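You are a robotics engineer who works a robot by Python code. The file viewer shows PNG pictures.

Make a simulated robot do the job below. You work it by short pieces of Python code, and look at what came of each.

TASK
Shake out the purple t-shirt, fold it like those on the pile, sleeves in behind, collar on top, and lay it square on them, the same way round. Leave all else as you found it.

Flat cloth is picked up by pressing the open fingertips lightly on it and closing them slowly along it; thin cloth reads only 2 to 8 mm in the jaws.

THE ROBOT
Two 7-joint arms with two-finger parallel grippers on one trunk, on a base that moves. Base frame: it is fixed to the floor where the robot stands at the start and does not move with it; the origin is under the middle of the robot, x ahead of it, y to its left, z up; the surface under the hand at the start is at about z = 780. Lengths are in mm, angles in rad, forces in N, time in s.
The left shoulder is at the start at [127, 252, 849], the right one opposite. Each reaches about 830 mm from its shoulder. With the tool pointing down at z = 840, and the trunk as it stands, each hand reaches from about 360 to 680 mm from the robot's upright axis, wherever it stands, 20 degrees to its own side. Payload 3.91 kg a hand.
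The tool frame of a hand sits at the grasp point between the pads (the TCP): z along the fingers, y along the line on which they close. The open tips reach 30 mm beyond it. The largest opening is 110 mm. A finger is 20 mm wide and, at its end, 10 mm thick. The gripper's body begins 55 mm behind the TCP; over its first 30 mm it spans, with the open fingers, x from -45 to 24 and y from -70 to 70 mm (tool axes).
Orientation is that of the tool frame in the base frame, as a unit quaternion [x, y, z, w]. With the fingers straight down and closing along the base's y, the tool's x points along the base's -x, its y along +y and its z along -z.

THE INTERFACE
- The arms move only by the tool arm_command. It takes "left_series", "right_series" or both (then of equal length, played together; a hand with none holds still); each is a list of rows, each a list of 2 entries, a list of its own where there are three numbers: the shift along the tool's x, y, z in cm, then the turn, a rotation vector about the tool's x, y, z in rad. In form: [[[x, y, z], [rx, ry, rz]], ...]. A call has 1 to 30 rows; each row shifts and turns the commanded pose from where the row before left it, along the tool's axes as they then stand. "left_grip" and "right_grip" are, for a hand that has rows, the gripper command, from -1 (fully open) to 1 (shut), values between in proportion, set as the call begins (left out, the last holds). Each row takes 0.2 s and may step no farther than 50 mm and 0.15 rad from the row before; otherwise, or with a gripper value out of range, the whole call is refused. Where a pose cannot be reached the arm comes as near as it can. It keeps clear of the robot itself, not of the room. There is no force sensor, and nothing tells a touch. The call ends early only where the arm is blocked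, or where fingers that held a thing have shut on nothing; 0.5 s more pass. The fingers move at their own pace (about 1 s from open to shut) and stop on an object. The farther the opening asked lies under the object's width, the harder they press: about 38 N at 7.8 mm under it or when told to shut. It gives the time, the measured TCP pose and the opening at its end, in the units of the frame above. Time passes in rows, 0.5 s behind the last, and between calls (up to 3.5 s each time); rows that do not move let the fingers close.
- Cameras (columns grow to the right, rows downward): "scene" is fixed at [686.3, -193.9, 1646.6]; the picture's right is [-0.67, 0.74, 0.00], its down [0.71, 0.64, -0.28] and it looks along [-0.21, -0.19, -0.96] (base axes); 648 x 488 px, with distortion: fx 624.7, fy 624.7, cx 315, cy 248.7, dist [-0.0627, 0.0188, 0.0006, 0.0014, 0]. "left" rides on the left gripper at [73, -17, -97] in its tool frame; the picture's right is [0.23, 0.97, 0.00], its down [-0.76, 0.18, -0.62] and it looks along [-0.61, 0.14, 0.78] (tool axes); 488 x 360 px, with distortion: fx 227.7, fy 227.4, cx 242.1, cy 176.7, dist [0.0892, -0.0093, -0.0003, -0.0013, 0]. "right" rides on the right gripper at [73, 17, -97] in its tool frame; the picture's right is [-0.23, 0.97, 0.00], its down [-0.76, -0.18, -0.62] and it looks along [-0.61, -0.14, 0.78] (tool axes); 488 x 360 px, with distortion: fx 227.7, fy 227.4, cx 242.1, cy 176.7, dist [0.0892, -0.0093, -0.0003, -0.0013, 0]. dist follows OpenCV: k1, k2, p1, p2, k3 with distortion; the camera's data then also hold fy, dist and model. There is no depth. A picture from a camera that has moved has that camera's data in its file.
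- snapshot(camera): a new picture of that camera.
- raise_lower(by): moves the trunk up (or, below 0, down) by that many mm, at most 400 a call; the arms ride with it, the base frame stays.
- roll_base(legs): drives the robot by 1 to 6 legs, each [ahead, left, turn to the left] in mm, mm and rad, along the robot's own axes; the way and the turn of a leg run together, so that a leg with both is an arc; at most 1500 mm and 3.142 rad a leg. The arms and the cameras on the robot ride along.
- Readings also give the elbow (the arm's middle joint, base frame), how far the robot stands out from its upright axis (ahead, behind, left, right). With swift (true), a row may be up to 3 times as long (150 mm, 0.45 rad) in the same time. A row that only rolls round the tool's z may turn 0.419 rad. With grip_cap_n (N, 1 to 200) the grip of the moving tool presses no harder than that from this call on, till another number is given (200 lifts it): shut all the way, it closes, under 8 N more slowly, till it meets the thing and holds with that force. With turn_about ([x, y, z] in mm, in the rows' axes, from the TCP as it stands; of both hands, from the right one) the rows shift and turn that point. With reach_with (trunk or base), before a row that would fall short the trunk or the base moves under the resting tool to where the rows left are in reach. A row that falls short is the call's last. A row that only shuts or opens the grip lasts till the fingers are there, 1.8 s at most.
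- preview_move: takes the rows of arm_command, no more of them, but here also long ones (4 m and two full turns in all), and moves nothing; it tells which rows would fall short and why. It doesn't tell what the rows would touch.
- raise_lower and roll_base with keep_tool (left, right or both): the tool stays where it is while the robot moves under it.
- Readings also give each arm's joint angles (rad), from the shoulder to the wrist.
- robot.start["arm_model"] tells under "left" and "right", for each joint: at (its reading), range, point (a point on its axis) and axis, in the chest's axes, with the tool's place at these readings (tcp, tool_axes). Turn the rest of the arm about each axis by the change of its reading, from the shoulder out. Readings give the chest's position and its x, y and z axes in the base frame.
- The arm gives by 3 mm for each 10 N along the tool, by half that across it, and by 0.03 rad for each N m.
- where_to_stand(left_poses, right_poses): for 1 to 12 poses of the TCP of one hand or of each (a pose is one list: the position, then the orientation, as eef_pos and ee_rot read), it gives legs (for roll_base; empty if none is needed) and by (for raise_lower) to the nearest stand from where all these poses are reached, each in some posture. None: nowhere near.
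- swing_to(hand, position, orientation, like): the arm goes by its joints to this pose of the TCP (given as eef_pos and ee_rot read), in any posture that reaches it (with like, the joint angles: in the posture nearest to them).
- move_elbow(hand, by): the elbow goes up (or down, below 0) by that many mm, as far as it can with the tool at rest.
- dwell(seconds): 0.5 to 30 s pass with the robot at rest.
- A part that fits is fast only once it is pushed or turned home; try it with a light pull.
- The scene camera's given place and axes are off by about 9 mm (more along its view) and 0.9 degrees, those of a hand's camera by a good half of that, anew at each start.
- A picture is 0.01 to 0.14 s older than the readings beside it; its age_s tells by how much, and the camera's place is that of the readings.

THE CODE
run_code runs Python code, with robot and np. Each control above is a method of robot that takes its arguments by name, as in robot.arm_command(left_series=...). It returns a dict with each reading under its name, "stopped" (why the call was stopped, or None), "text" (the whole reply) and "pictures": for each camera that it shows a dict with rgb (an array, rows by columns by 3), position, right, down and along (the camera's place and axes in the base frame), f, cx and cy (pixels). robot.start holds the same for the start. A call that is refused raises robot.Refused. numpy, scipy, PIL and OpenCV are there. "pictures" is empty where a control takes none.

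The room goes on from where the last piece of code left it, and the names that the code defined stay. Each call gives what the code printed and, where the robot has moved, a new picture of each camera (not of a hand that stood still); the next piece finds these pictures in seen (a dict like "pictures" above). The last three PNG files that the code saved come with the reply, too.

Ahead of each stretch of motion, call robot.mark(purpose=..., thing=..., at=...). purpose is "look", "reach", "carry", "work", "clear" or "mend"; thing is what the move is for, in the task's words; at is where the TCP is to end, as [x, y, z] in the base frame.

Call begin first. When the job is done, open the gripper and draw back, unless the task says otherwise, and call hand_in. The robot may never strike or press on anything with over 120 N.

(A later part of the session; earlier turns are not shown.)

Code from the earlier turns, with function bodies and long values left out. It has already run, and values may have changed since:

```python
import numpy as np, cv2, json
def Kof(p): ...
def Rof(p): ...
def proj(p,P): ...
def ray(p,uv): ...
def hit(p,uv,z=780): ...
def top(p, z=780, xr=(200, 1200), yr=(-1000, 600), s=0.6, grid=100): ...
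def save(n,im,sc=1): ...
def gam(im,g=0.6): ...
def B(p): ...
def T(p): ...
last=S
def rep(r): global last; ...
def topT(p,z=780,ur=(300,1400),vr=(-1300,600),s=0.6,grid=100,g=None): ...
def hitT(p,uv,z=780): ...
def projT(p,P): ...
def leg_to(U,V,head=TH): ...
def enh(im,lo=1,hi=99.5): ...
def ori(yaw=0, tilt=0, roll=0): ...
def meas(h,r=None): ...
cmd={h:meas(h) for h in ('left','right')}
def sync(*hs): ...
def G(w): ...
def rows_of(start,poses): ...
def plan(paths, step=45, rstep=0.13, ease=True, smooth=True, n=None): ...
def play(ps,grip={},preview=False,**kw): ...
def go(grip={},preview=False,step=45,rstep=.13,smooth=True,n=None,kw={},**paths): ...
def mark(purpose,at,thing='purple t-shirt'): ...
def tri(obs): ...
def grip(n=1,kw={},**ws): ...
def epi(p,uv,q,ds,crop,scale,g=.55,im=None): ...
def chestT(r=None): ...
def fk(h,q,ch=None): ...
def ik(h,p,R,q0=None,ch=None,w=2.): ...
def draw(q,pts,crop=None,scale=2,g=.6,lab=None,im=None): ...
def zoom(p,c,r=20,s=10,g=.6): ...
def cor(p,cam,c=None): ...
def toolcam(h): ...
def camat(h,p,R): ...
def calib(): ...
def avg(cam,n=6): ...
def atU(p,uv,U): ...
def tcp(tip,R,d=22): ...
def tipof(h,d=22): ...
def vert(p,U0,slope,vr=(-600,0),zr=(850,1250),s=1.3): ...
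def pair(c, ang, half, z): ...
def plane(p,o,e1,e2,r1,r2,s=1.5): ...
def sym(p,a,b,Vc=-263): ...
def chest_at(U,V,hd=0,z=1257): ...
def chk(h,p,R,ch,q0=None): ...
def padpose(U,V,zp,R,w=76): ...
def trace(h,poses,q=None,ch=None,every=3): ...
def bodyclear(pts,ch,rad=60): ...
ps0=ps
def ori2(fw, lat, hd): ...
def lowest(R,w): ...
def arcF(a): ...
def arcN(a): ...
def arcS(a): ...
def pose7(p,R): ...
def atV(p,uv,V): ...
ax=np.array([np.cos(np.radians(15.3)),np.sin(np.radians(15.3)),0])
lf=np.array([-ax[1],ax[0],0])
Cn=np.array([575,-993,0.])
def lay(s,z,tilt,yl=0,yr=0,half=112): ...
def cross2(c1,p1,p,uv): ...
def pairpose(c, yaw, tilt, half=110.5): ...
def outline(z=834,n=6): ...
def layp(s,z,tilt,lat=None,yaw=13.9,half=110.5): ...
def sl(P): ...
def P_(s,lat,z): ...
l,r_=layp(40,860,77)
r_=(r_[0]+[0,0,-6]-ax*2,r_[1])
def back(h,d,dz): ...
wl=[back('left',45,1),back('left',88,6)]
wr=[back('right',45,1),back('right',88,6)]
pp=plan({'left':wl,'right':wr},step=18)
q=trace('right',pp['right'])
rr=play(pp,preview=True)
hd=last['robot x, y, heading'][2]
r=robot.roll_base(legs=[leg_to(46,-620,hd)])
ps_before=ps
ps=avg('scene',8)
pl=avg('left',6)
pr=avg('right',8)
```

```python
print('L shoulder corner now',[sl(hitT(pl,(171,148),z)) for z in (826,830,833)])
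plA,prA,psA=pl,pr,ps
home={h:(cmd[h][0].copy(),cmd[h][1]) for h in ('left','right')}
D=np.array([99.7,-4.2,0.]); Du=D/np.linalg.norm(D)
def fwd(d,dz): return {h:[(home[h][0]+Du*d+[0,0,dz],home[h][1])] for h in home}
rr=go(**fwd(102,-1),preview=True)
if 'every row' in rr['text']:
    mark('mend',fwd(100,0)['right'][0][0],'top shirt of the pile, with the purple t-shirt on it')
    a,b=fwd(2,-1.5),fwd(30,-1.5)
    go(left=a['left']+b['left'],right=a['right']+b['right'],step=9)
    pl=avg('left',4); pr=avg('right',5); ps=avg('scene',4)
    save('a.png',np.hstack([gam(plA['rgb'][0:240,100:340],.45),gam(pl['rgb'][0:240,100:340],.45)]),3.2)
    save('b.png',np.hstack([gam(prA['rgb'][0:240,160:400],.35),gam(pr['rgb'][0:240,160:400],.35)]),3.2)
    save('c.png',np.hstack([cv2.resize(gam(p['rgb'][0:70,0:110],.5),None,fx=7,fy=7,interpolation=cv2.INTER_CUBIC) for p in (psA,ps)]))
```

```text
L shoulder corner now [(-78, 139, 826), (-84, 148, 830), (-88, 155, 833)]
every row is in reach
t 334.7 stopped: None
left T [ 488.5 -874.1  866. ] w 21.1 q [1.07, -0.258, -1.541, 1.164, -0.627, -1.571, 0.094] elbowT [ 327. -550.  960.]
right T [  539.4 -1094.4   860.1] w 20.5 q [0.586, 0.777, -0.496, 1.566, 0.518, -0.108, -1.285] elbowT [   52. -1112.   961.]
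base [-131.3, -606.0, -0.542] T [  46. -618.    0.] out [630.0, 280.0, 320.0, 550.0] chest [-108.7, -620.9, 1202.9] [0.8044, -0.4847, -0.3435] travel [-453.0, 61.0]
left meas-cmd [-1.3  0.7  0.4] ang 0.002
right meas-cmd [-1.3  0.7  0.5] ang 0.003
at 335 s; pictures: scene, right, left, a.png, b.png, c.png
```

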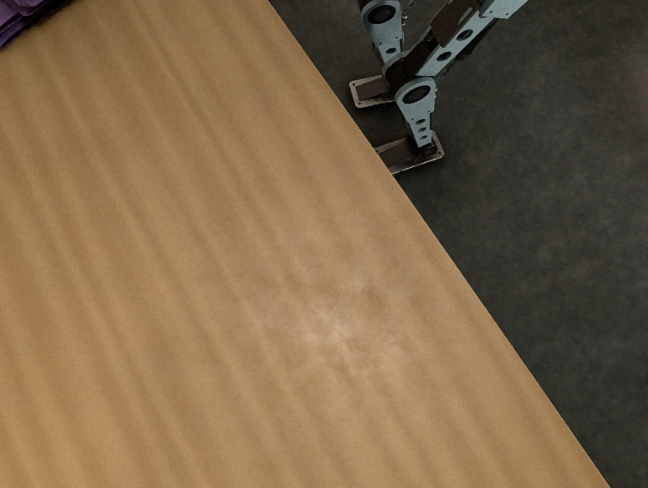

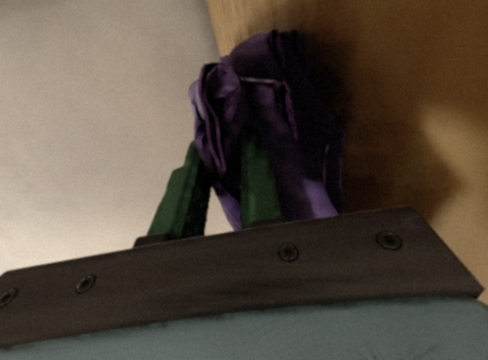

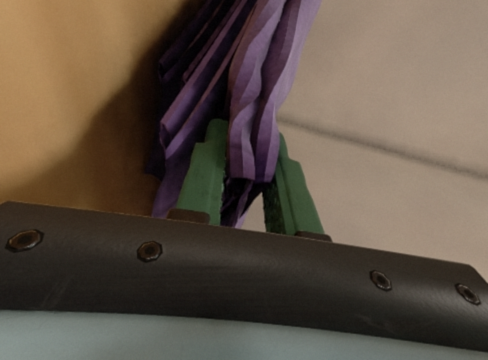

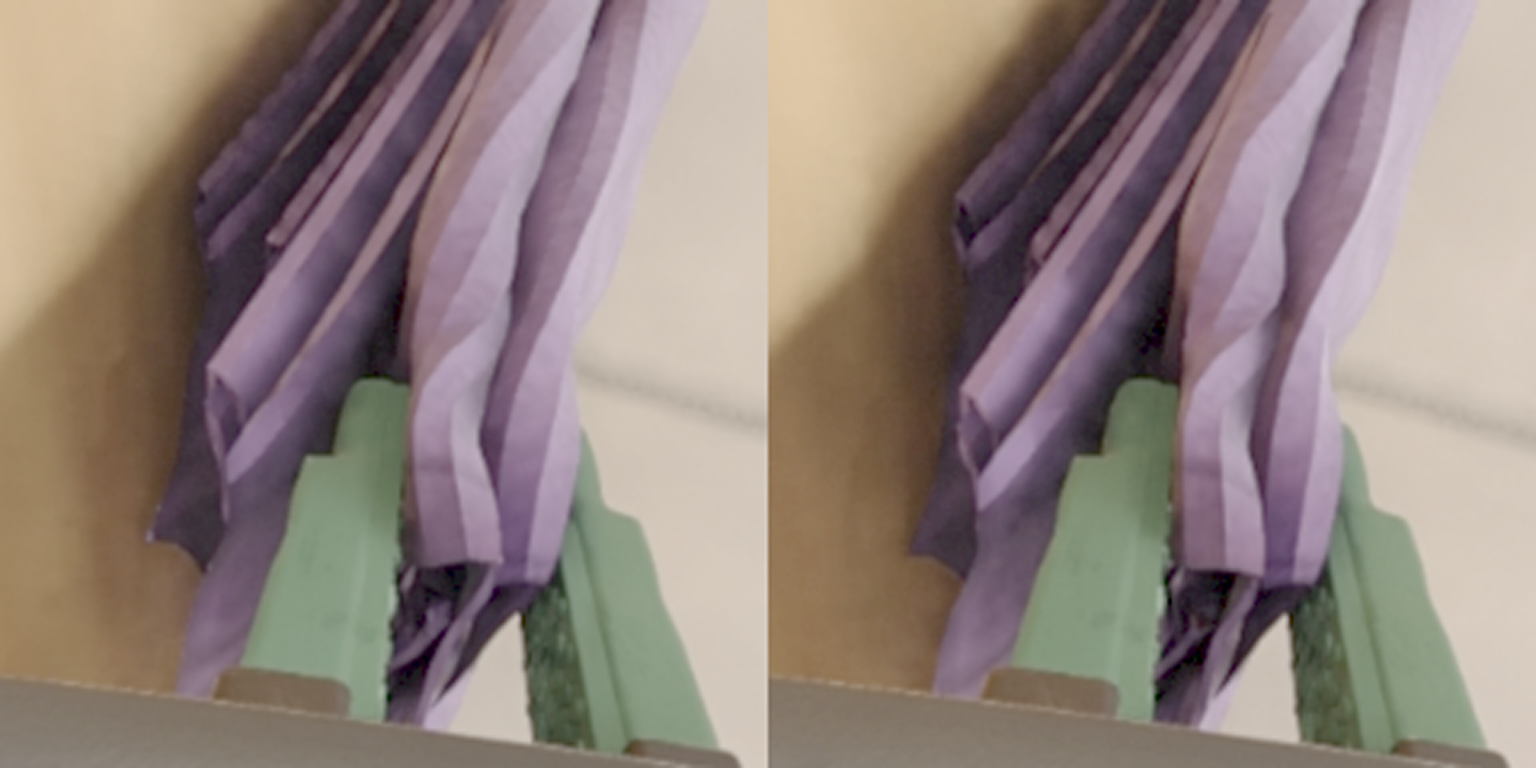

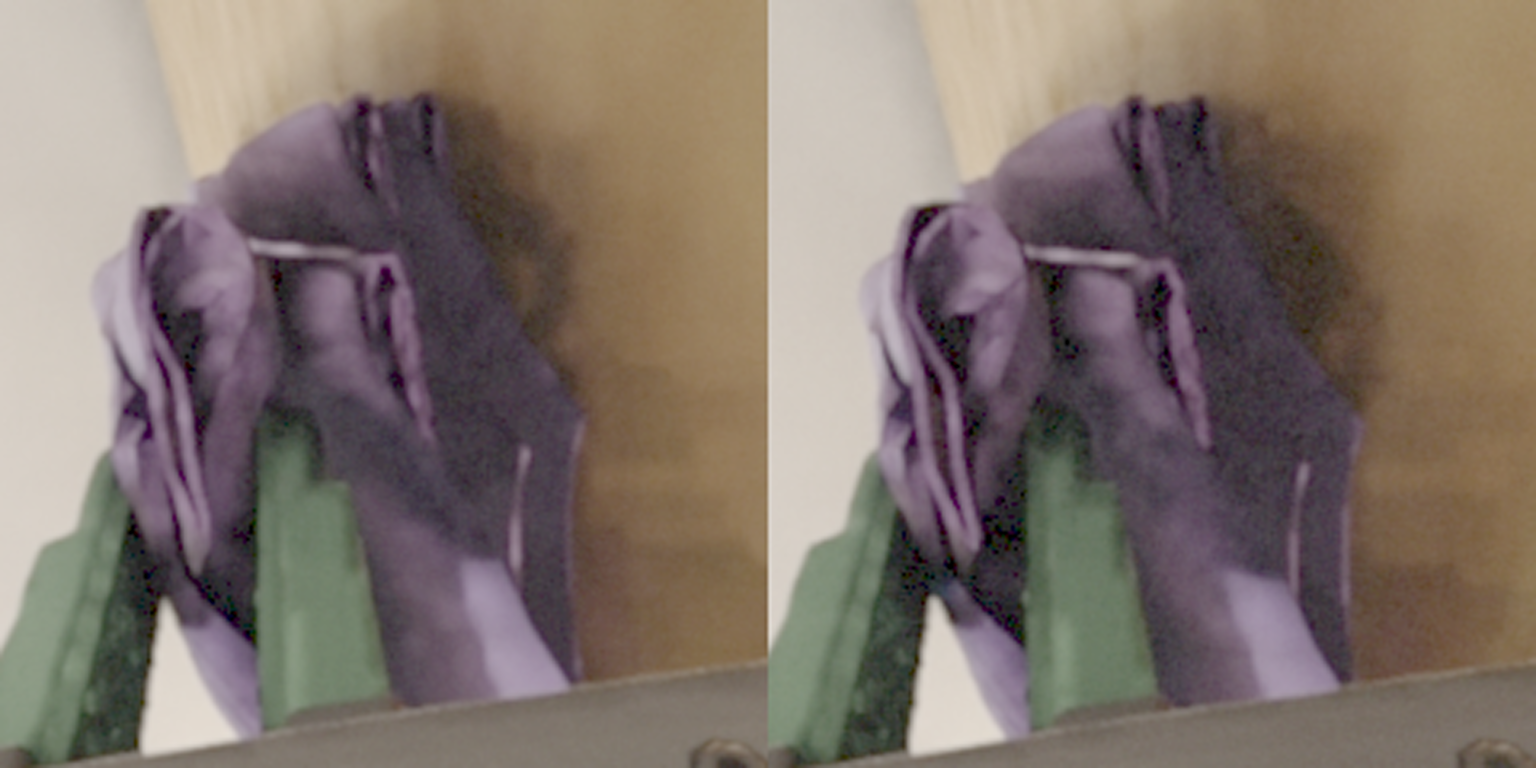

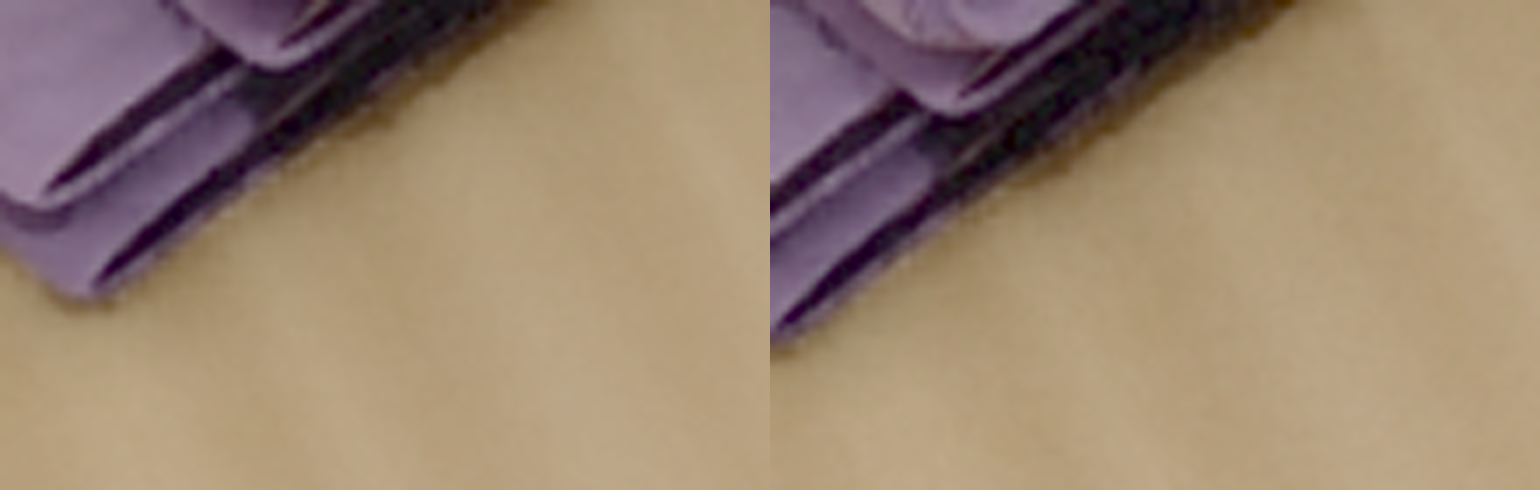

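```python
up={h:[(cmd[h][0]+[0,0,28]-Du*1.5,cmd[h][1])] for h in ('left','right')}
save_cmd=dict(cmd)
def bk(h,d,dz):
    p,R=up[h][0]; v=R.apply([0,0,1]); v[2]=0; v/=np.linalg.norm(v); return (p-v*d+[0,0,dz],R)
rr=go(left=up['left']+[bk('left',60,0),bk('left',60,-22)],right=up['right']+[bk('right',56,0),bk('right',56,-22)],preview=True)
mark('mend',bk('right',56,0)[0],'purple t-shirt')
go(**up,step=16)
grip(left=60,right=60)
pl=avg('left',4); pr=avg('right',5)
save('a.png',np.hstack([gam(pl['rgb'],.5),gam(pr['rgb'],.4)]),1.6)
```

```text
every row is in reach
t 336.0 stopped: None
left T [ 488.  -874.4  893.4] w 21.1 q [1.094, -0.246, -1.513, 1.25, -0.613, -1.616, 0.026] elbowT [ 334. -547.  965.]
right T [  539.7 -1094.6   887.9] w 20.5 q [0.586, 0.806, -0.464, 1.642, 0.522, -0.178, -1.26] elbowT [   49. -1119.   969.]
base [-131.2, -606.0, -0.542] T [  46. -618.    0.] out [630.0, 280.0, 320.0, 560.0] chest [-107.8, -621.2, 1202.8] [0.8043, -0.4845, -0.3441] travel [-453.0, 61.0]
left meas-cmd [-0.3  0.3 -0.2] ang 0.004
right meas-cmd [0.4 0.4 0.3] ang 0.004
t 336.9 stopped: None
left T [ 488.2 -874.5  893.5] w 60.5 q [1.094, -0.246, -1.513, 1.25, -0.613, -1.616, 0.026] elbowT [ 334. -547.  965.]
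right T [  539.5 -1094.7   888. ] w 59.5 q [0.586, 0.806, -0.464, 1.642, 0.522, -0.178, -1.26] elbowT [   49. -1119.   969.]
base [-131.2, -606.0, -0.542] T [  46. -618.    0.] out [640.0, 280.0, 320.0, 560.0] chest [-107.9, -621.1, 1202.9] [0.8043, -0.4845, -0.344] travel [-453.0, 61.0]
left meas-cmd [-0.1  0.2 -0.1] ang 0.003
right meas-cmd [0.3 0.2 0.4] ang 0.003
at 337 s; pictures: scene, right, left, a.png
```

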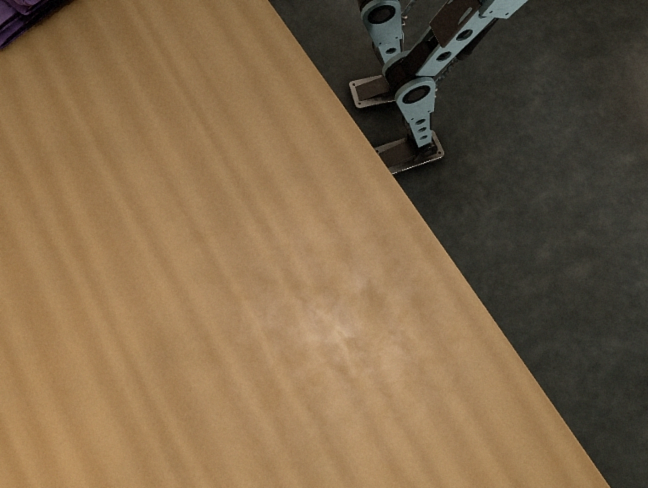

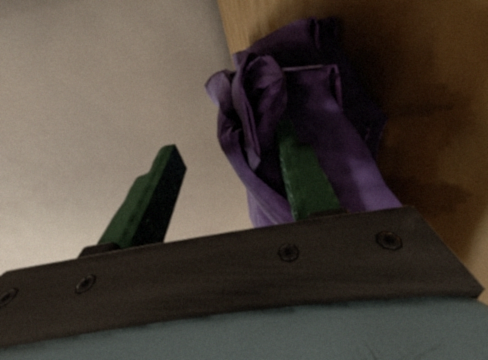

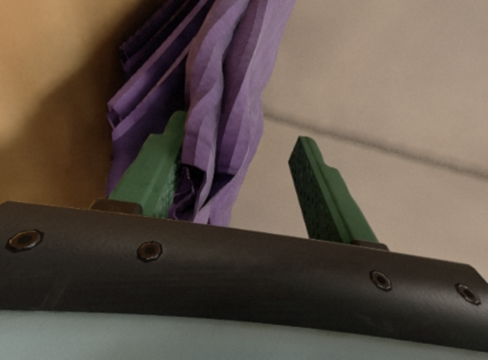

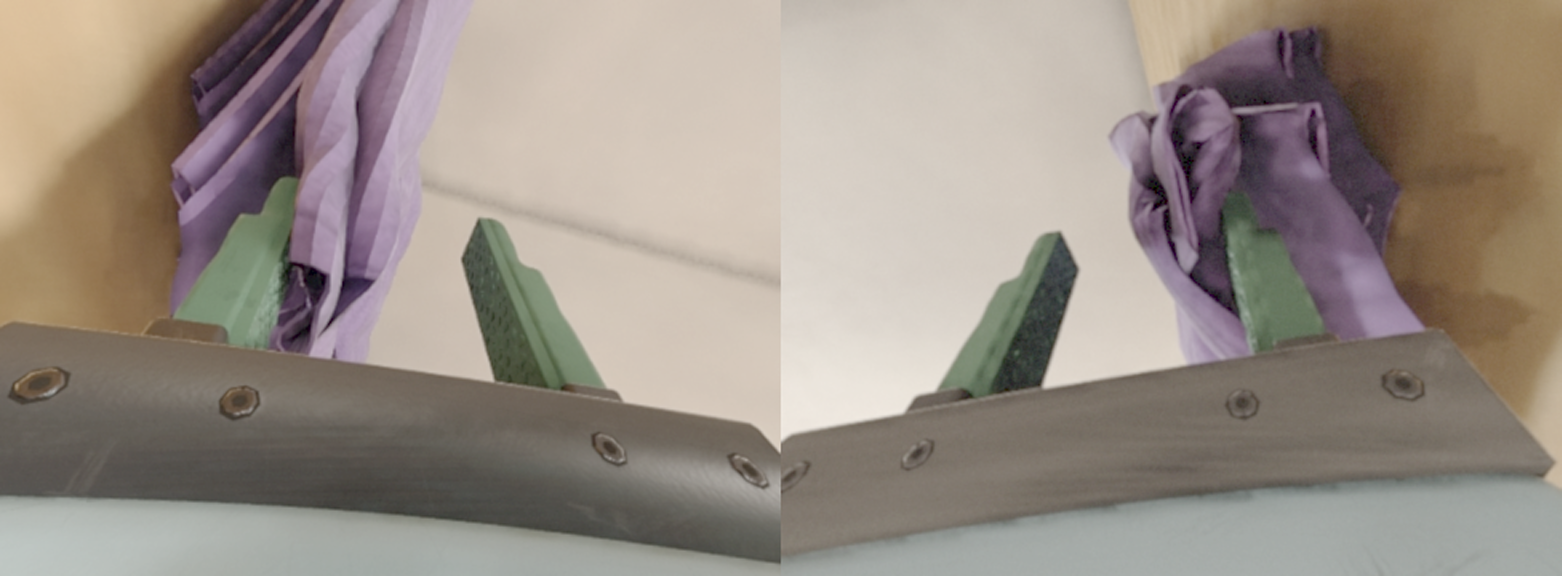

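```python
def shifted(p,dT): q=dict(p); q['position']=p['position']+B(dT); return q
plp=shifted(pl,[0.3,0.3,-27.5]); prp=shifted(pr,[-0.1,0.3,-27.9])
for nm,o in [('L shoulder corner',[(plp,(166.3,157.8)),(pl,(112.5,140))]),('L hem corner',[(plp,(161,122)),(pl,(108,104))]),('L bottom',[(plp,(158.5,62)),(pl,(119,48))]),('R corner',[(prp,(286.3,81.3)),(pr,(337,65))]),('R bottom',[(prp,(296,30.5)),(pr,(333,18))])]:
    X,e=tri(o); print(nm,sl(X),e)
plB,prB=pl,pr
go(left=[bk('left',28,0)],right=[bk('right',28,0)],step=10)
pl=avg('left',4); pr=avg('right',5)
save('a.png',np.hstack([gam(pl['rgb'],.5),gam(pr['rgb'],.4)]),1.6)
```

```text
L shoulder corner (-61, 137, 828) [array([-0. ,  0.1]), array([ 0.1, -0.1])]
L hem corner (-45, 144, 819) [array([-0. ,  0.1]), array([ 0. , -0.1])]
L bottom (12, 130, 788) [array([ 0., -0.]), array([ 0., -0.])]
R corner (-48, -121, 812) [array([0.1, 0.2]), array([-0. , -0.3])]
R bottom (15, -144, 778) [array([ 0., -0.]), array([-0., -0.])]
t 338.5 stopped: None
left T [ 460.4 -871.5  893.5] w 60.1 q [1.058, -0.25, -1.539, 1.306, -0.644, -1.679, 0.014] elbowT [ 326. -546.  957.]
right T [  511.5 -1096.4   887.7] w 59.5 q [0.475, 0.843, -0.389, 1.723, 0.501, -0.171, -1.239] elbowT [   22. -1122.   971.]
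base [-131.2, -606.0, -0.542] T [  46. -618.    0.] out [610.0, 280.0, 320.0, 570.0] chest [-107.9, -621.1, 1202.9] [0.8043, -0.4845, -0.344] travel [-453.0, 61.0]
left meas-cmd [-0.1 -0.  -0.1] ang 0.002
right meas-cmd [0.1 0.3 0.1] ang 0.003
at 339 s; pictures: scene, right, left, a.png
```

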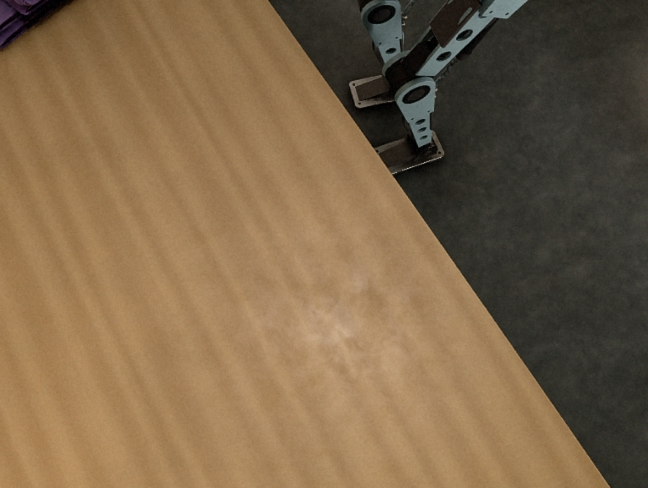

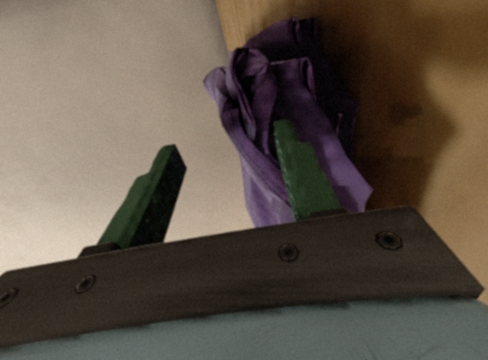

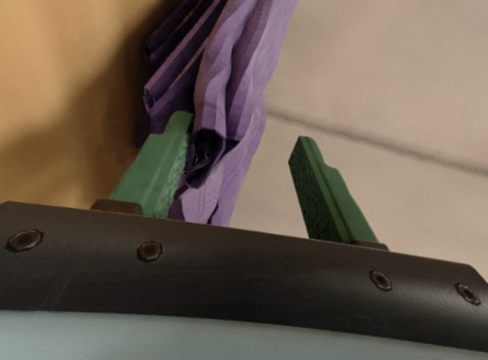

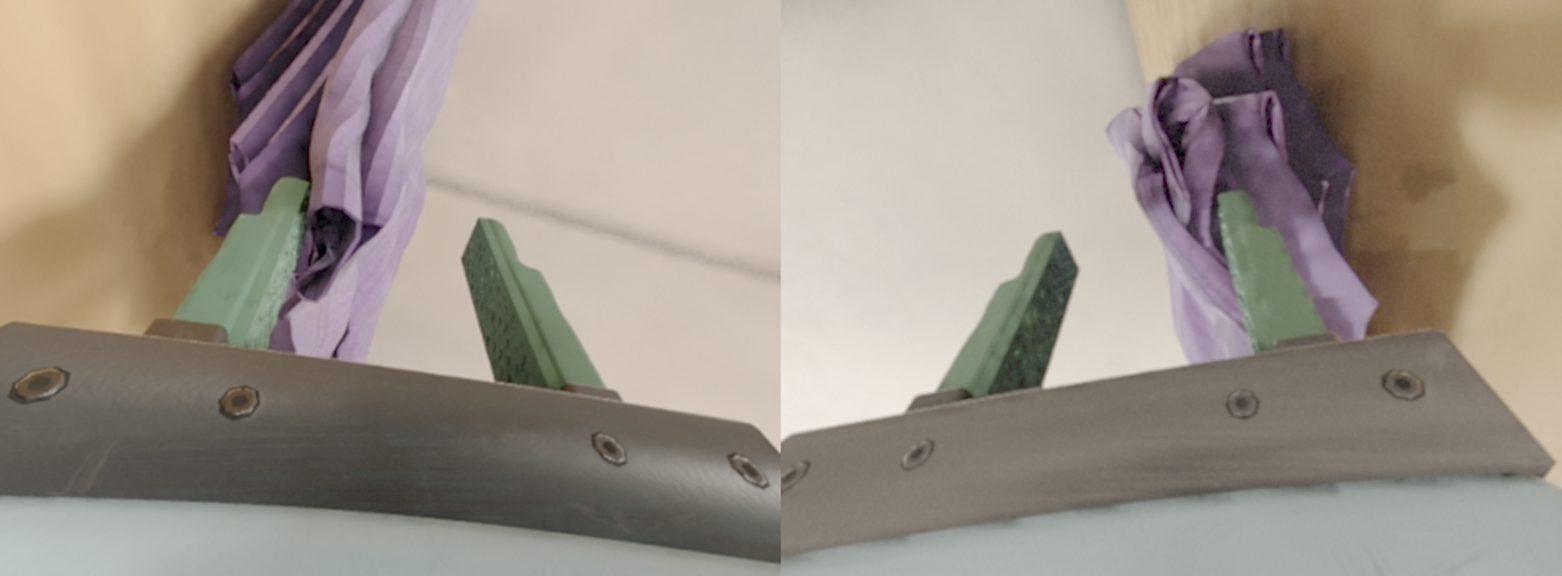

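```python
wl=[bk('left',58,0),bk('left',66,-8)]; wr=[bk('right',54,0),bk('right',62,-10)]
rr=go(left=wl+[bk('left',66,-24)],right=wr+[bk('right',62,-26)],preview=True)
if 'every row' in rr['text']:
    plC,prC=pl,pr
    go(left=wl,right=wr,step=12)
    pl=avg('left',5); pr=avg('right',6)
    print('tips',sl(tipof('left',30)),sl(tipof('right',30)))
    save('a.png',gam(pl['rgb'][0:240,100:340],.45),4)
    save('b.png',gam(pr['rgb'][0:240,160:400],.38),4)
```

```text
every row is in reach
t 340.2 stopped: None
left T [ 422.1 -867.4  884.7] w 60.1 q [1.014, -0.264, -1.6, 1.344, -0.67, -1.756, 0.031] elbowT [ 311. -547.  948.]
right T [  477.7 -1099.3   879.2] w 59.2 q [0.332, 0.867, -0.302, 1.784, 0.471, -0.126, -1.223] elbowT [  -11. -1121.   973.]
base [-131.2, -606.0, -0.542] T [  46. -618.    0.] out [580.0, 280.0, 320.0, 580.0] chest [-108.0, -621.1, 1202.8] [0.8043, -0.4845, -0.344] travel [-453.0, 61.0]
left meas-cmd [-0.6 -0.2 -0.9] ang 0.002
right meas-cmd [ 0.3 -0.5  1.6] ang 0.003
tips (-87, 151, 879) (-93, -82, 871)
at 340 s; pictures: scene, right, left, a.png, b.png
```

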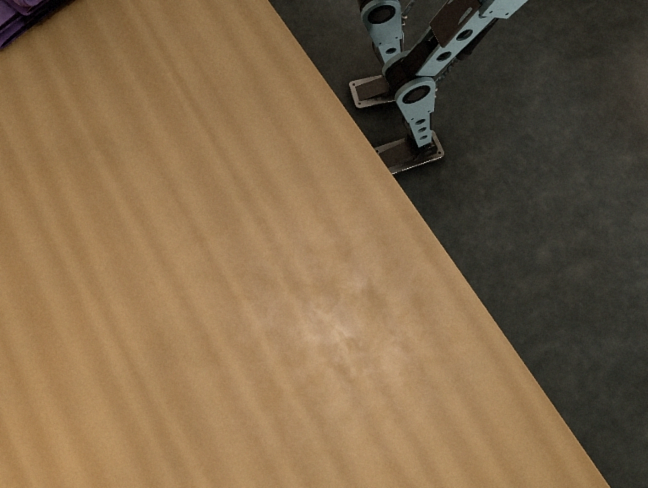

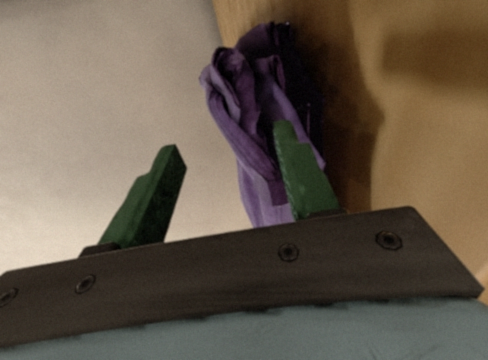

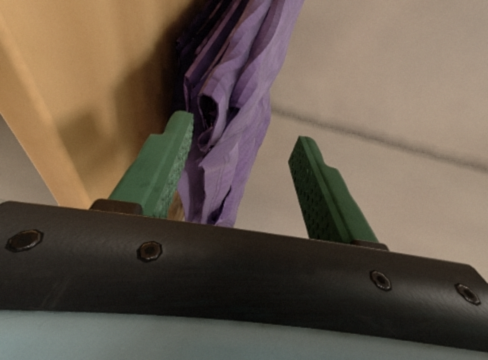

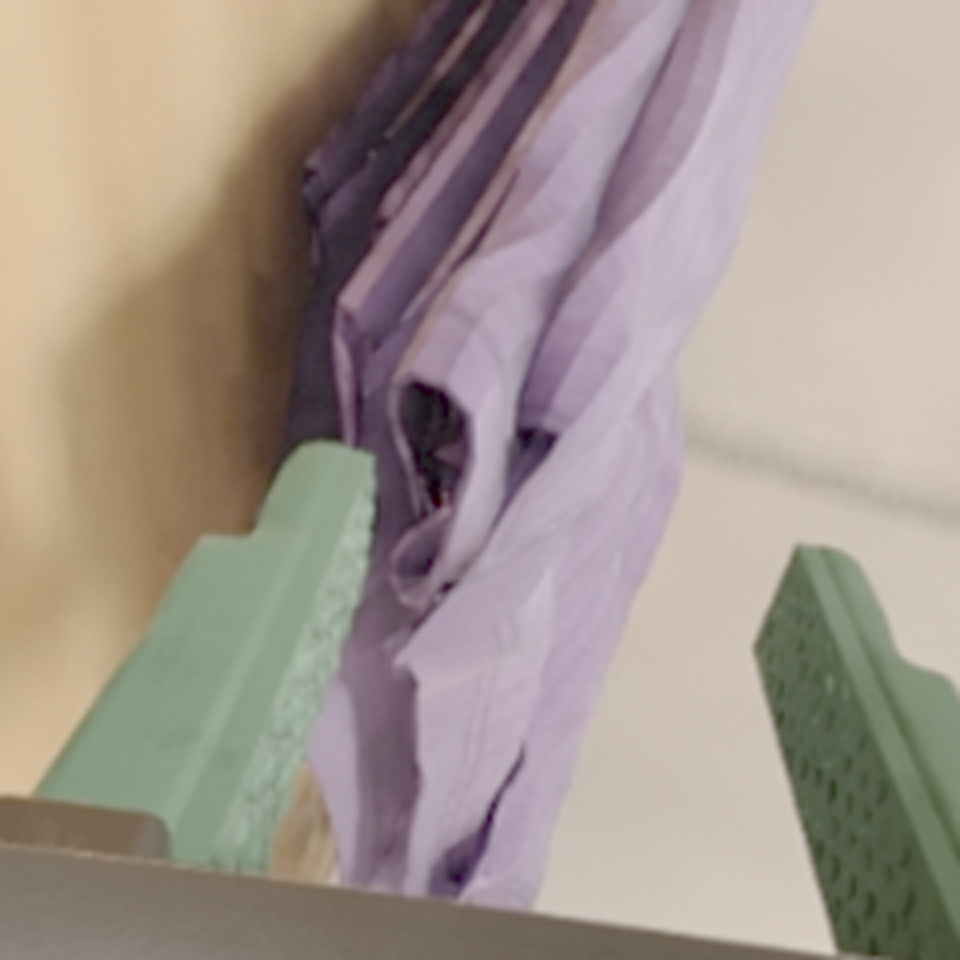

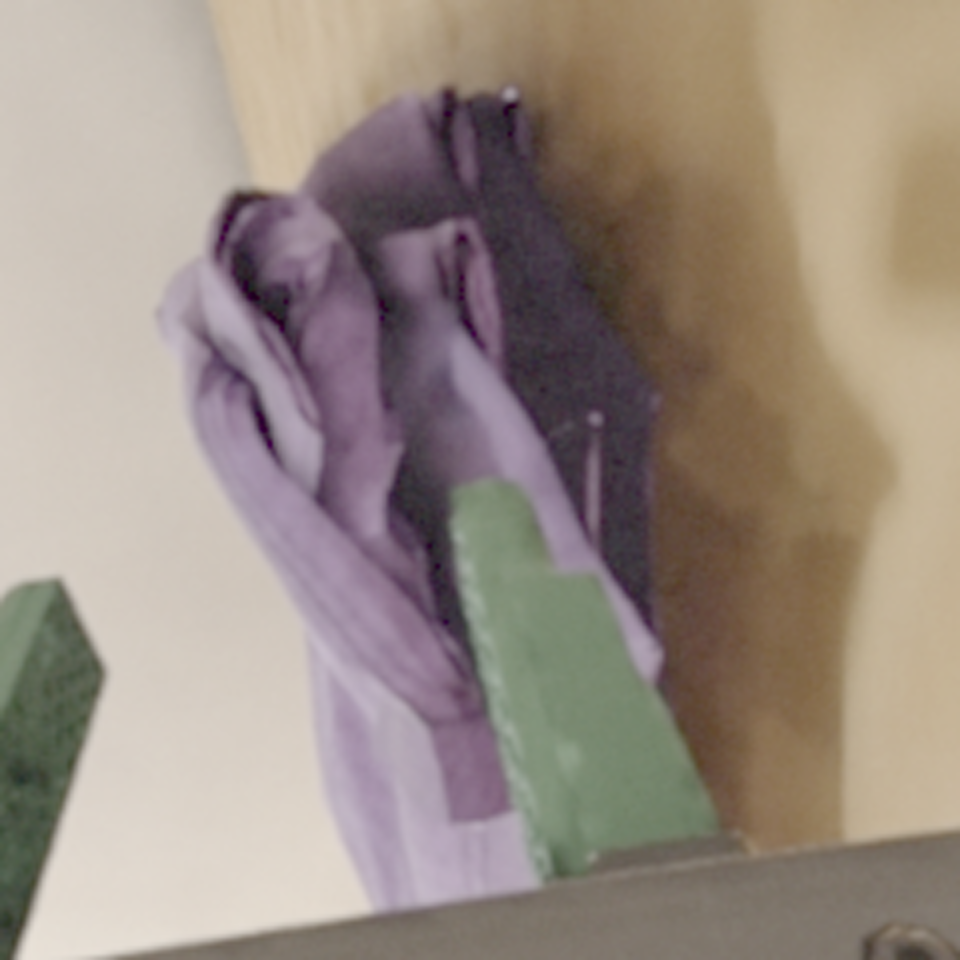

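```python
RLp,RRp=cmd['left'][1],cmd['right'][1]
def pushpose(d):
    # d: how far the top shirt has been moved along its way (0 = first touch)
    u=np.array([66,-20])/np.hypot(66,20)
    return tcp(P_(-60.5+u[0]*d,116+u[1]*d,858.5),RLp,30),tcp(P_(-70+u[0]*d,-94+u[1]*d,850.5),RRp,30)
W=[pushpose(-21),pushpose(25)]
rr=go(left=[w[0] for w in W],right=[w[1] for w in W],smooth=False,preview=True)
if 'every row' in rr['text']:
    mark('mend',pushpose(69)[1][0],'top shirt of the pile, with the purple t-shirt on it')
    plD,prD,psD=pl,pr,avg('scene',4)
    go(left=[w[0] for w in W],right=[w[1] for w in W],smooth=False,step=11)
    pl=avg('left',5); pr=avg('right',6); ps=avg('scene',4)
    print('tips',sl(tipof('left',30)),sl(tipof('right',30)))
    save('a.png',gam(pl['rgb'][0:240,100:340],.45),4)
    save('b.png',gam(pr['rgb'][0:240,160:400],.38),4)
    save('c.png',np.hstack([cv2.resize(gam(p['rgb'][0:70,0:110],.5),None,fx=7,fy=7,interpolation=cv2.INTER_CUBIC) for p in (psD,ps)]))
```

```text
left hand would fall short: row 1 (row 1: the arm would meet the robot's body; short by 20.0 mm and 0.0 rad; the last pose is in reach with the trunk moved by -50.0 mm; with reach_with the robot looks for a place from which the rows are in reach)
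at 340 s; pictures: scene
```

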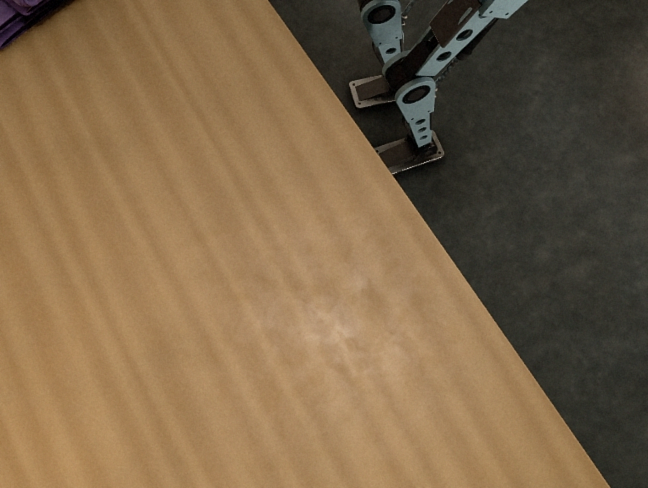

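```python
ok=False
for yw in (-16,-22):
    RLp=ori(yw,77,90)
    W=[pushpose(-21),pushpose(25)]
    rr=go(left=[w[0] for w in W+[pushpose(69)]],right=[w[1] for w in W+[pushpose(69)]],smooth=False,step=11,preview=True)
    if 'every row' in rr['text']: ok=True; break
print(yw,ok)
if ok:
    mark('mend',pushpose(69)[1][0],'top shirt of the pile, with the purple t-shirt on it')
    plD,prD,psD=pl,pr,avg('scene',4)
    go(left=[w[0] for w in W],right=[w[1] for w in W],smooth=False,step=11)
    pl=avg('left',5); pr=avg('right',6); ps=avg('scene',4)
    print('tips',sl(tipof('left',30)),sl(tipof('right',30)))
    save('a.png',gam(pl['rgb'][0:240,100:340],.45),4)
    save('b.png',gam(pr['rgb'][0:240,160:400],.38),4)
    save('c.png',np.hstack([cv2.resize(gam(p['rgb'][0:70,0:110],.5),None,fx=7,fy=7,interpolation=cv2.INTER_CUBIC) for p in (psD,ps)]))
```

```text
every row is in reach
-16 True
t 342.5 stopped: None
left T [ 481.1 -889.2  864.7] w 60.1 q [1.098, -0.209, -1.592, 1.237, -0.597, -1.459, 0.077] elbowT [ 339. -537.  961.]
right T [  527.  -1105.9   858.9] w 59.2 q [0.562, 0.82, -0.499, 1.574, 0.483, -0.073, -1.22] elbowT [   42. -1120.   969.]
base [-131.3, -606.0, -0.542] T [  46. -618.    0.] out [630.0, 280.0, 320.0, 560.0] chest [-108.7, -621.0, 1202.7] [0.8044, -0.4847, -0.3436] travel [-453.0, 61.0]
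left meas-cmd [-1.8  0.5 -0.5] ang 0.005
right meas-cmd [-1.1 -1.3  1.7] ang 0.002
tips (-37, 109, 858) (-46, -101, 850)
at 343 s; pictures: scene, right, left, a.png, b.png, c.png
```

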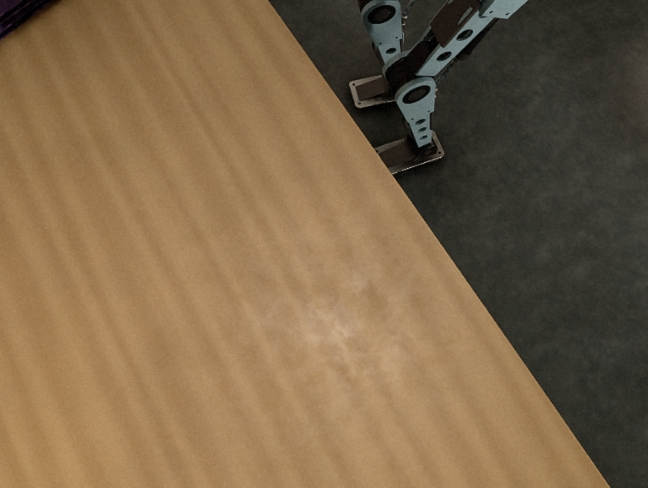

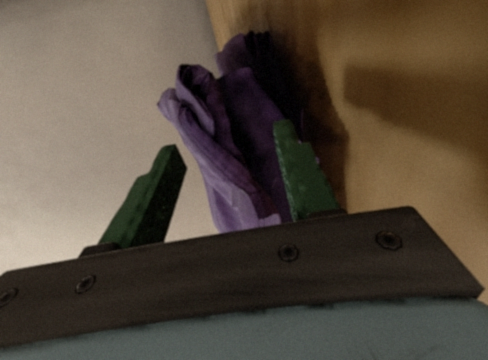

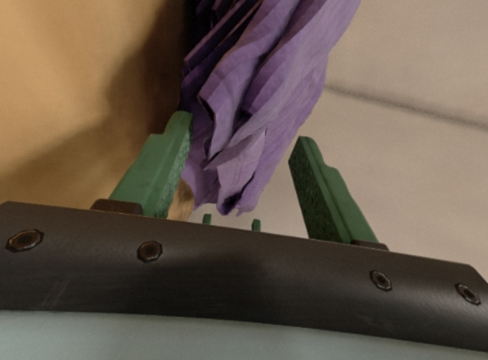

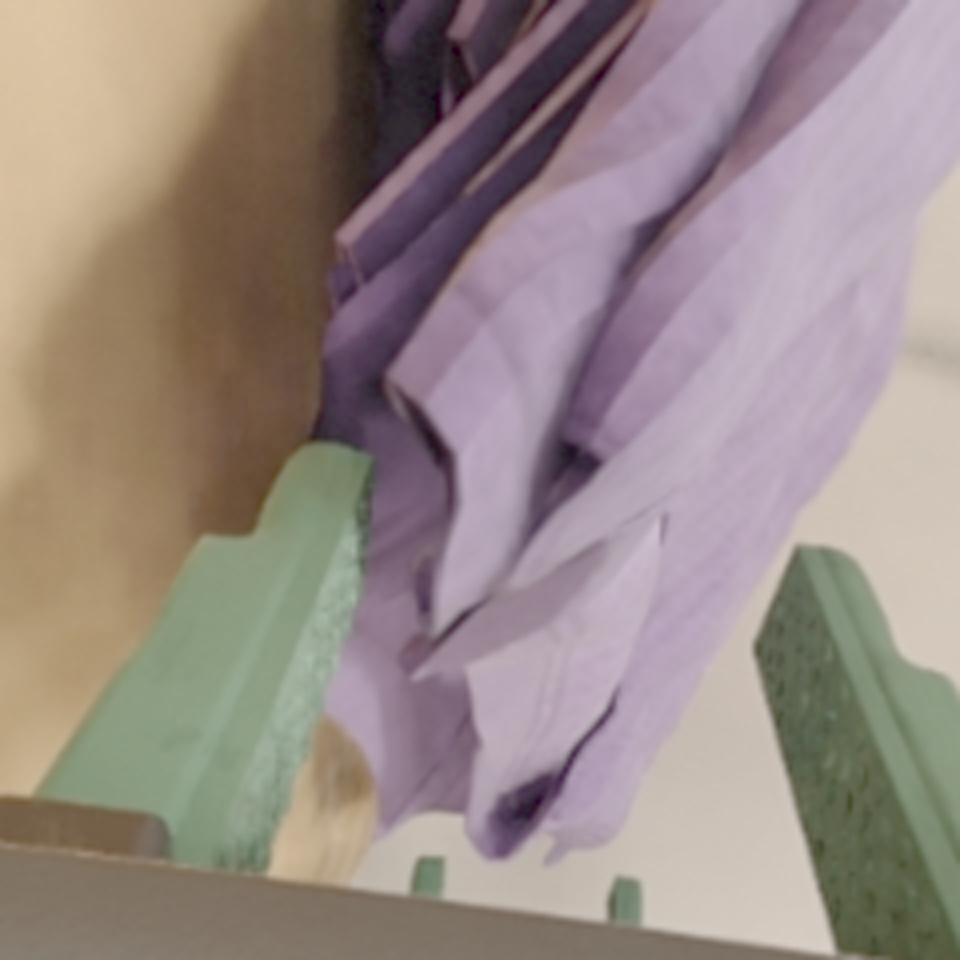

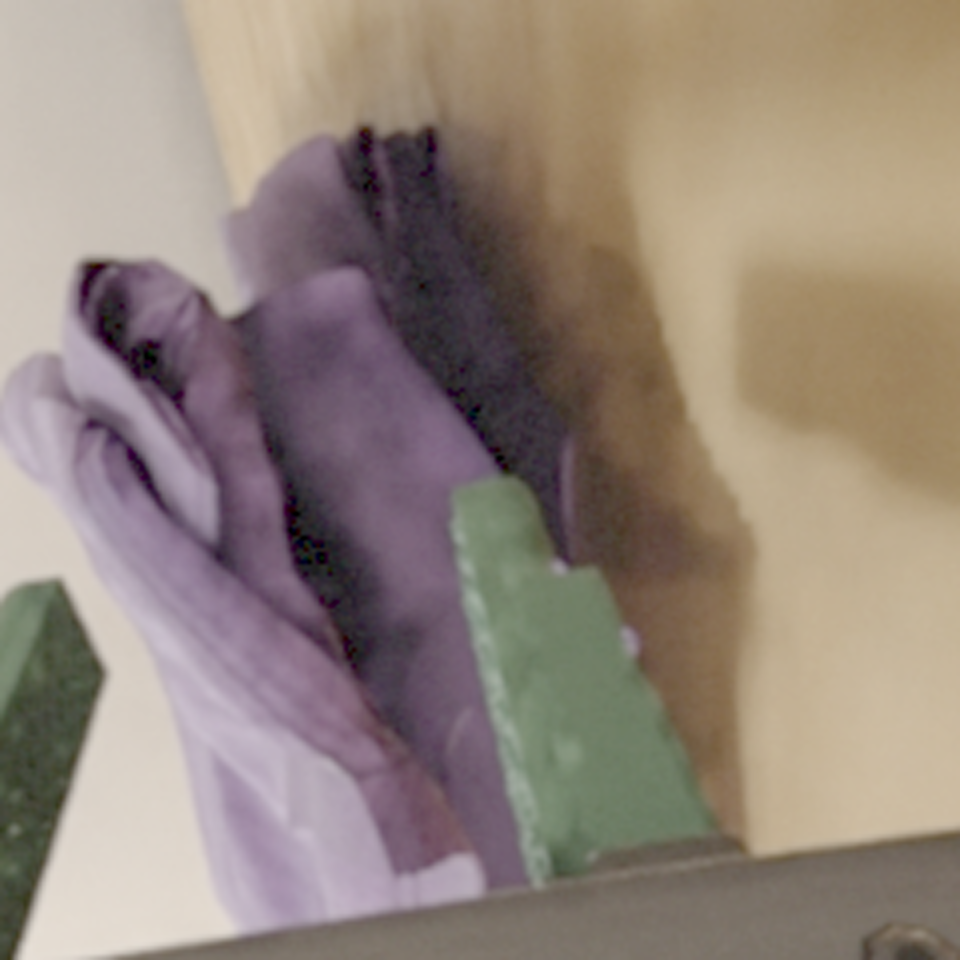

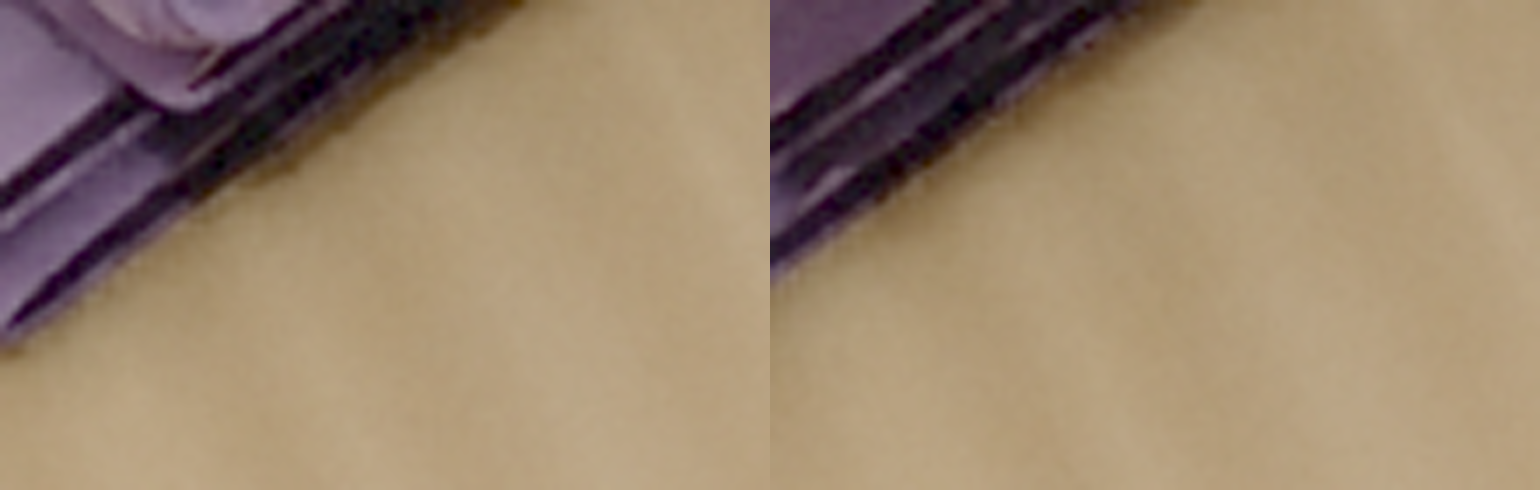

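```python
pl=avg('left',8); pr=avg('right',10); ps=avg('scene',8)
print(sl(T(pl['position'])),sl(T(pr['position'])))
for nm,uv,zs in [('L top hem corner',(185,60),(807,813,819)),('L top shoulder corner',(182,82),(812,820,828)),('L second hem corner',(213,9),(797,801,805)),('L bottom',(197,12),(784,788,792))]:
    print(nm,[sl(hitT(pl,uv,z)) for z in zs])
for nm,uv,zs in [('R bottom corner',(267,33),(775,778,781)),('R second corner',(251,33),(792,795,798)),('R top corner',(249,68),(804,808,812,820))]:
    print(nm,[sl(hitT(pr,uv,z)) for z in zs])
def edge_lat(p,z=781):
    g=p['rgb'].astype(float); out=[]
    for x in (2,15,30,45):
        col=g[0:70,x]; d=col[:,0]-col[:,2]; y=np.where(d>12)[0]; y=y[np.where(np.diff(np.r_[y,y[-1]+1])==1)[0][0]]
        out.append(sl(hitT(p,(x,y-0.5),z))[:2])
    return out
for nm,p in (('orig',ps0),('before release',ps_before),('dragged',psA),('1st push',psD),('now',ps)): print(nm,edge_lat(p))
save('a.png',gam(pl['rgb'][0:130,150:300],.35),7)
save('b.png',gam(pr['rgb'][10:170,190:350],.3),6)
```

```text
(-109, 232, 871) (-189, -144, 855)
L top hem corner [(0, 116, 807), (-10, 127, 813), (-21, 138, 819)]
L top shoulder corner [(-17, 117, 812), (-30, 133, 820), (-42, 148, 828)]
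L second hem corner [(79, 95, 797), (68, 103, 801), (58, 110, 805)]
L bottom [(75, 92, 784), (66, 98, 788), (58, 105, 792)]
R bottom corner [(80, -162, 775), (70, -161, 778), (60, -160, 781)]
R second corner [(76, -165, 792), (63, -164, 795), (51, -163, 798)]
R top corner [(65, -137, 804), (45, -138, 808), (25, -138, 812), (-15, -139, 820)]
orig [(272, 68), (278, 113), (251, 119), (231, 135)]
before release [(312, 120), (291, 129), (260, 130), (227, 130)]
dragged [(300, 104), (292, 130), (260, 130), (229, 132)]
1st push [(314, 123), (288, 126), (256, 126), (226, 129)]
now [(302, 107), (276, 110), (243, 110), (212, 111)]
at 343 s; pictures: a.png, b.png
```

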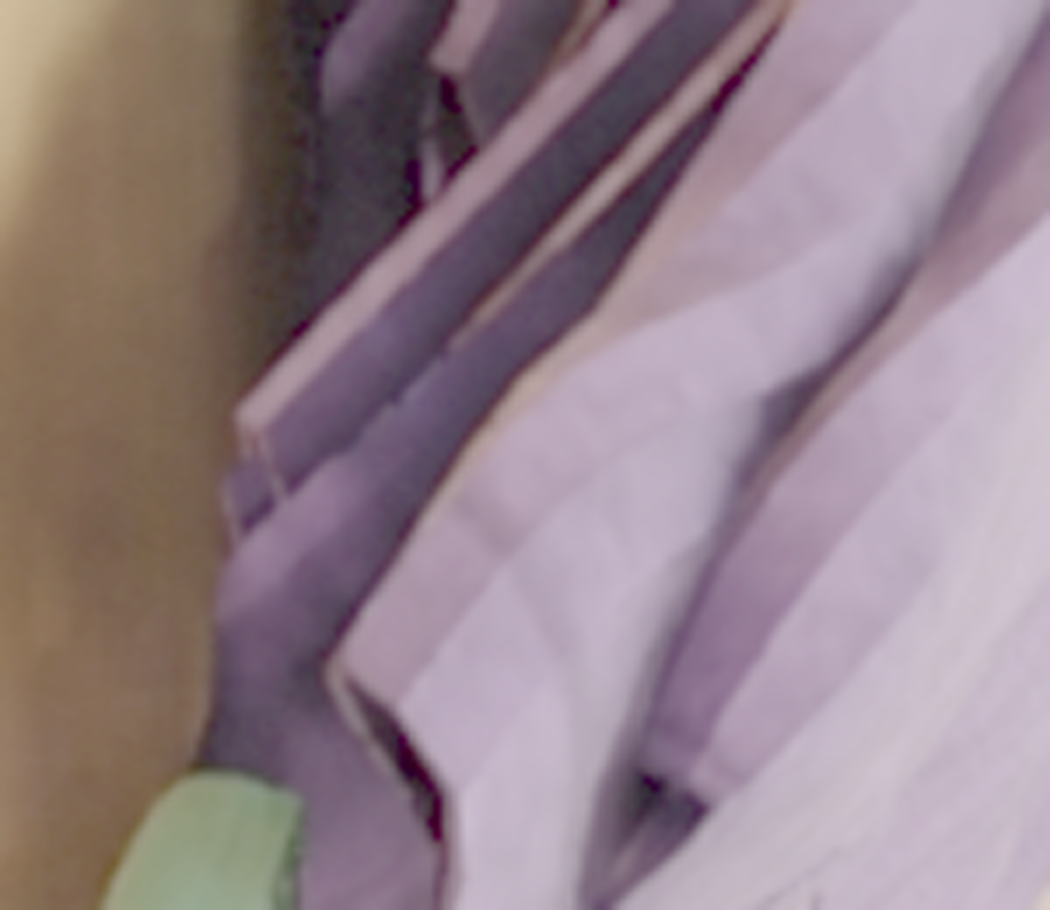

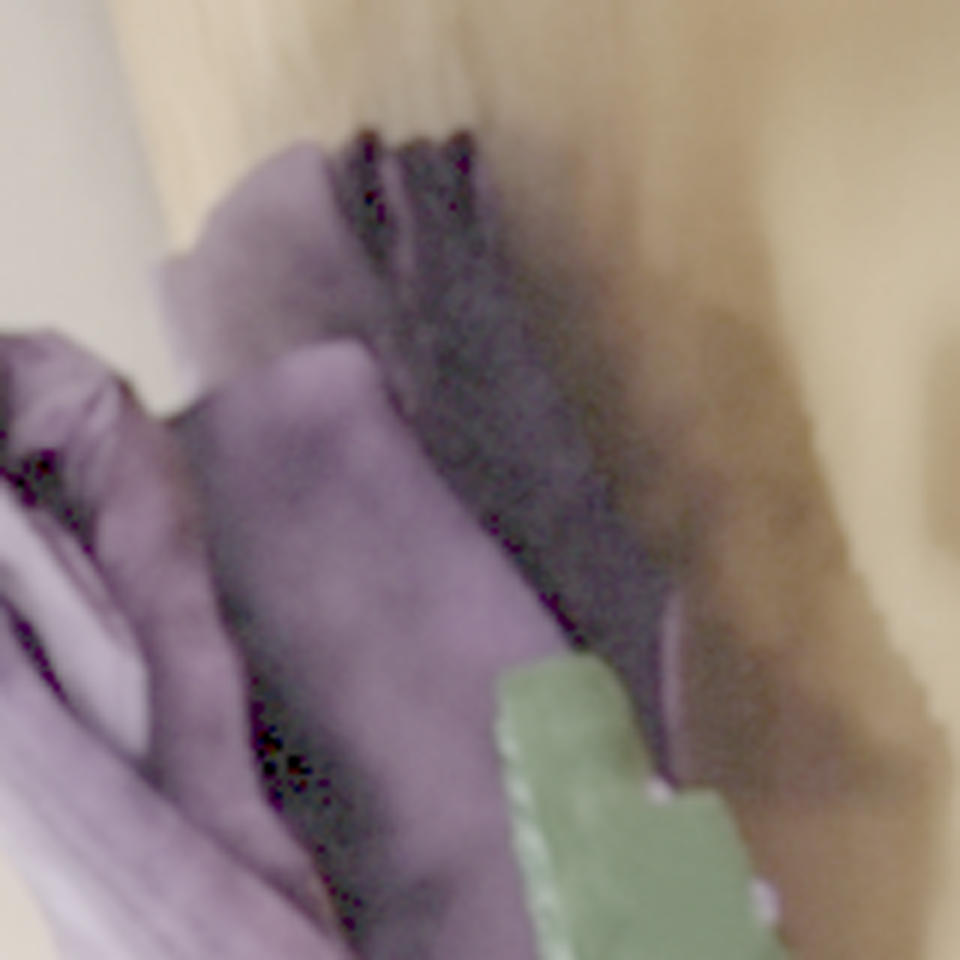

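```python
def atlat(p,uv,lat):
    d=T(ray(p,uv)[0]); c=T(p['position']); t=(lat-(c-Cn)@lf)/(d@lf); return sl(c+d*t)
for lat in (120,126,132):
    print(lat,'lower edge',[atlat(pl,uv,lat) for uv in [(184,58),(214,27),(242,0)]],'upper edge',[atlat(pl,uv,lat) for uv in [(182,82),(216,47),(258,1)]])
print('before',[atlat(plD,uv,142) for uv in [(185,74),(210,37),(235,1)]])
save('a.png',np.hstack([gam(pl['rgb'],.5),gam(pr['rgb'],.4)]),1.6)
```

```text
120 lower edge [(-2, 120, 808), (30, 120, 816), (61, 120, 826)] upper edge [(-20, 120, 814), (14, 120, 823), (65, 120, 837)]
126 lower edge [(-8, 126, 811), (22, 126, 819), (52, 126, 828)] upper edge [(-24, 126, 817), (7, 126, 826), (56, 126, 838)]
132 lower edge [(-14, 132, 815), (15, 132, 822), (43, 132, 831)] upper edge [(-29, 132, 820), (1, 132, 828), (46, 132, 840)]
before [(-38, 142, 819), (14, 142, 819), (81, 142, 821)]
at 343 s; pictures: a.png
```

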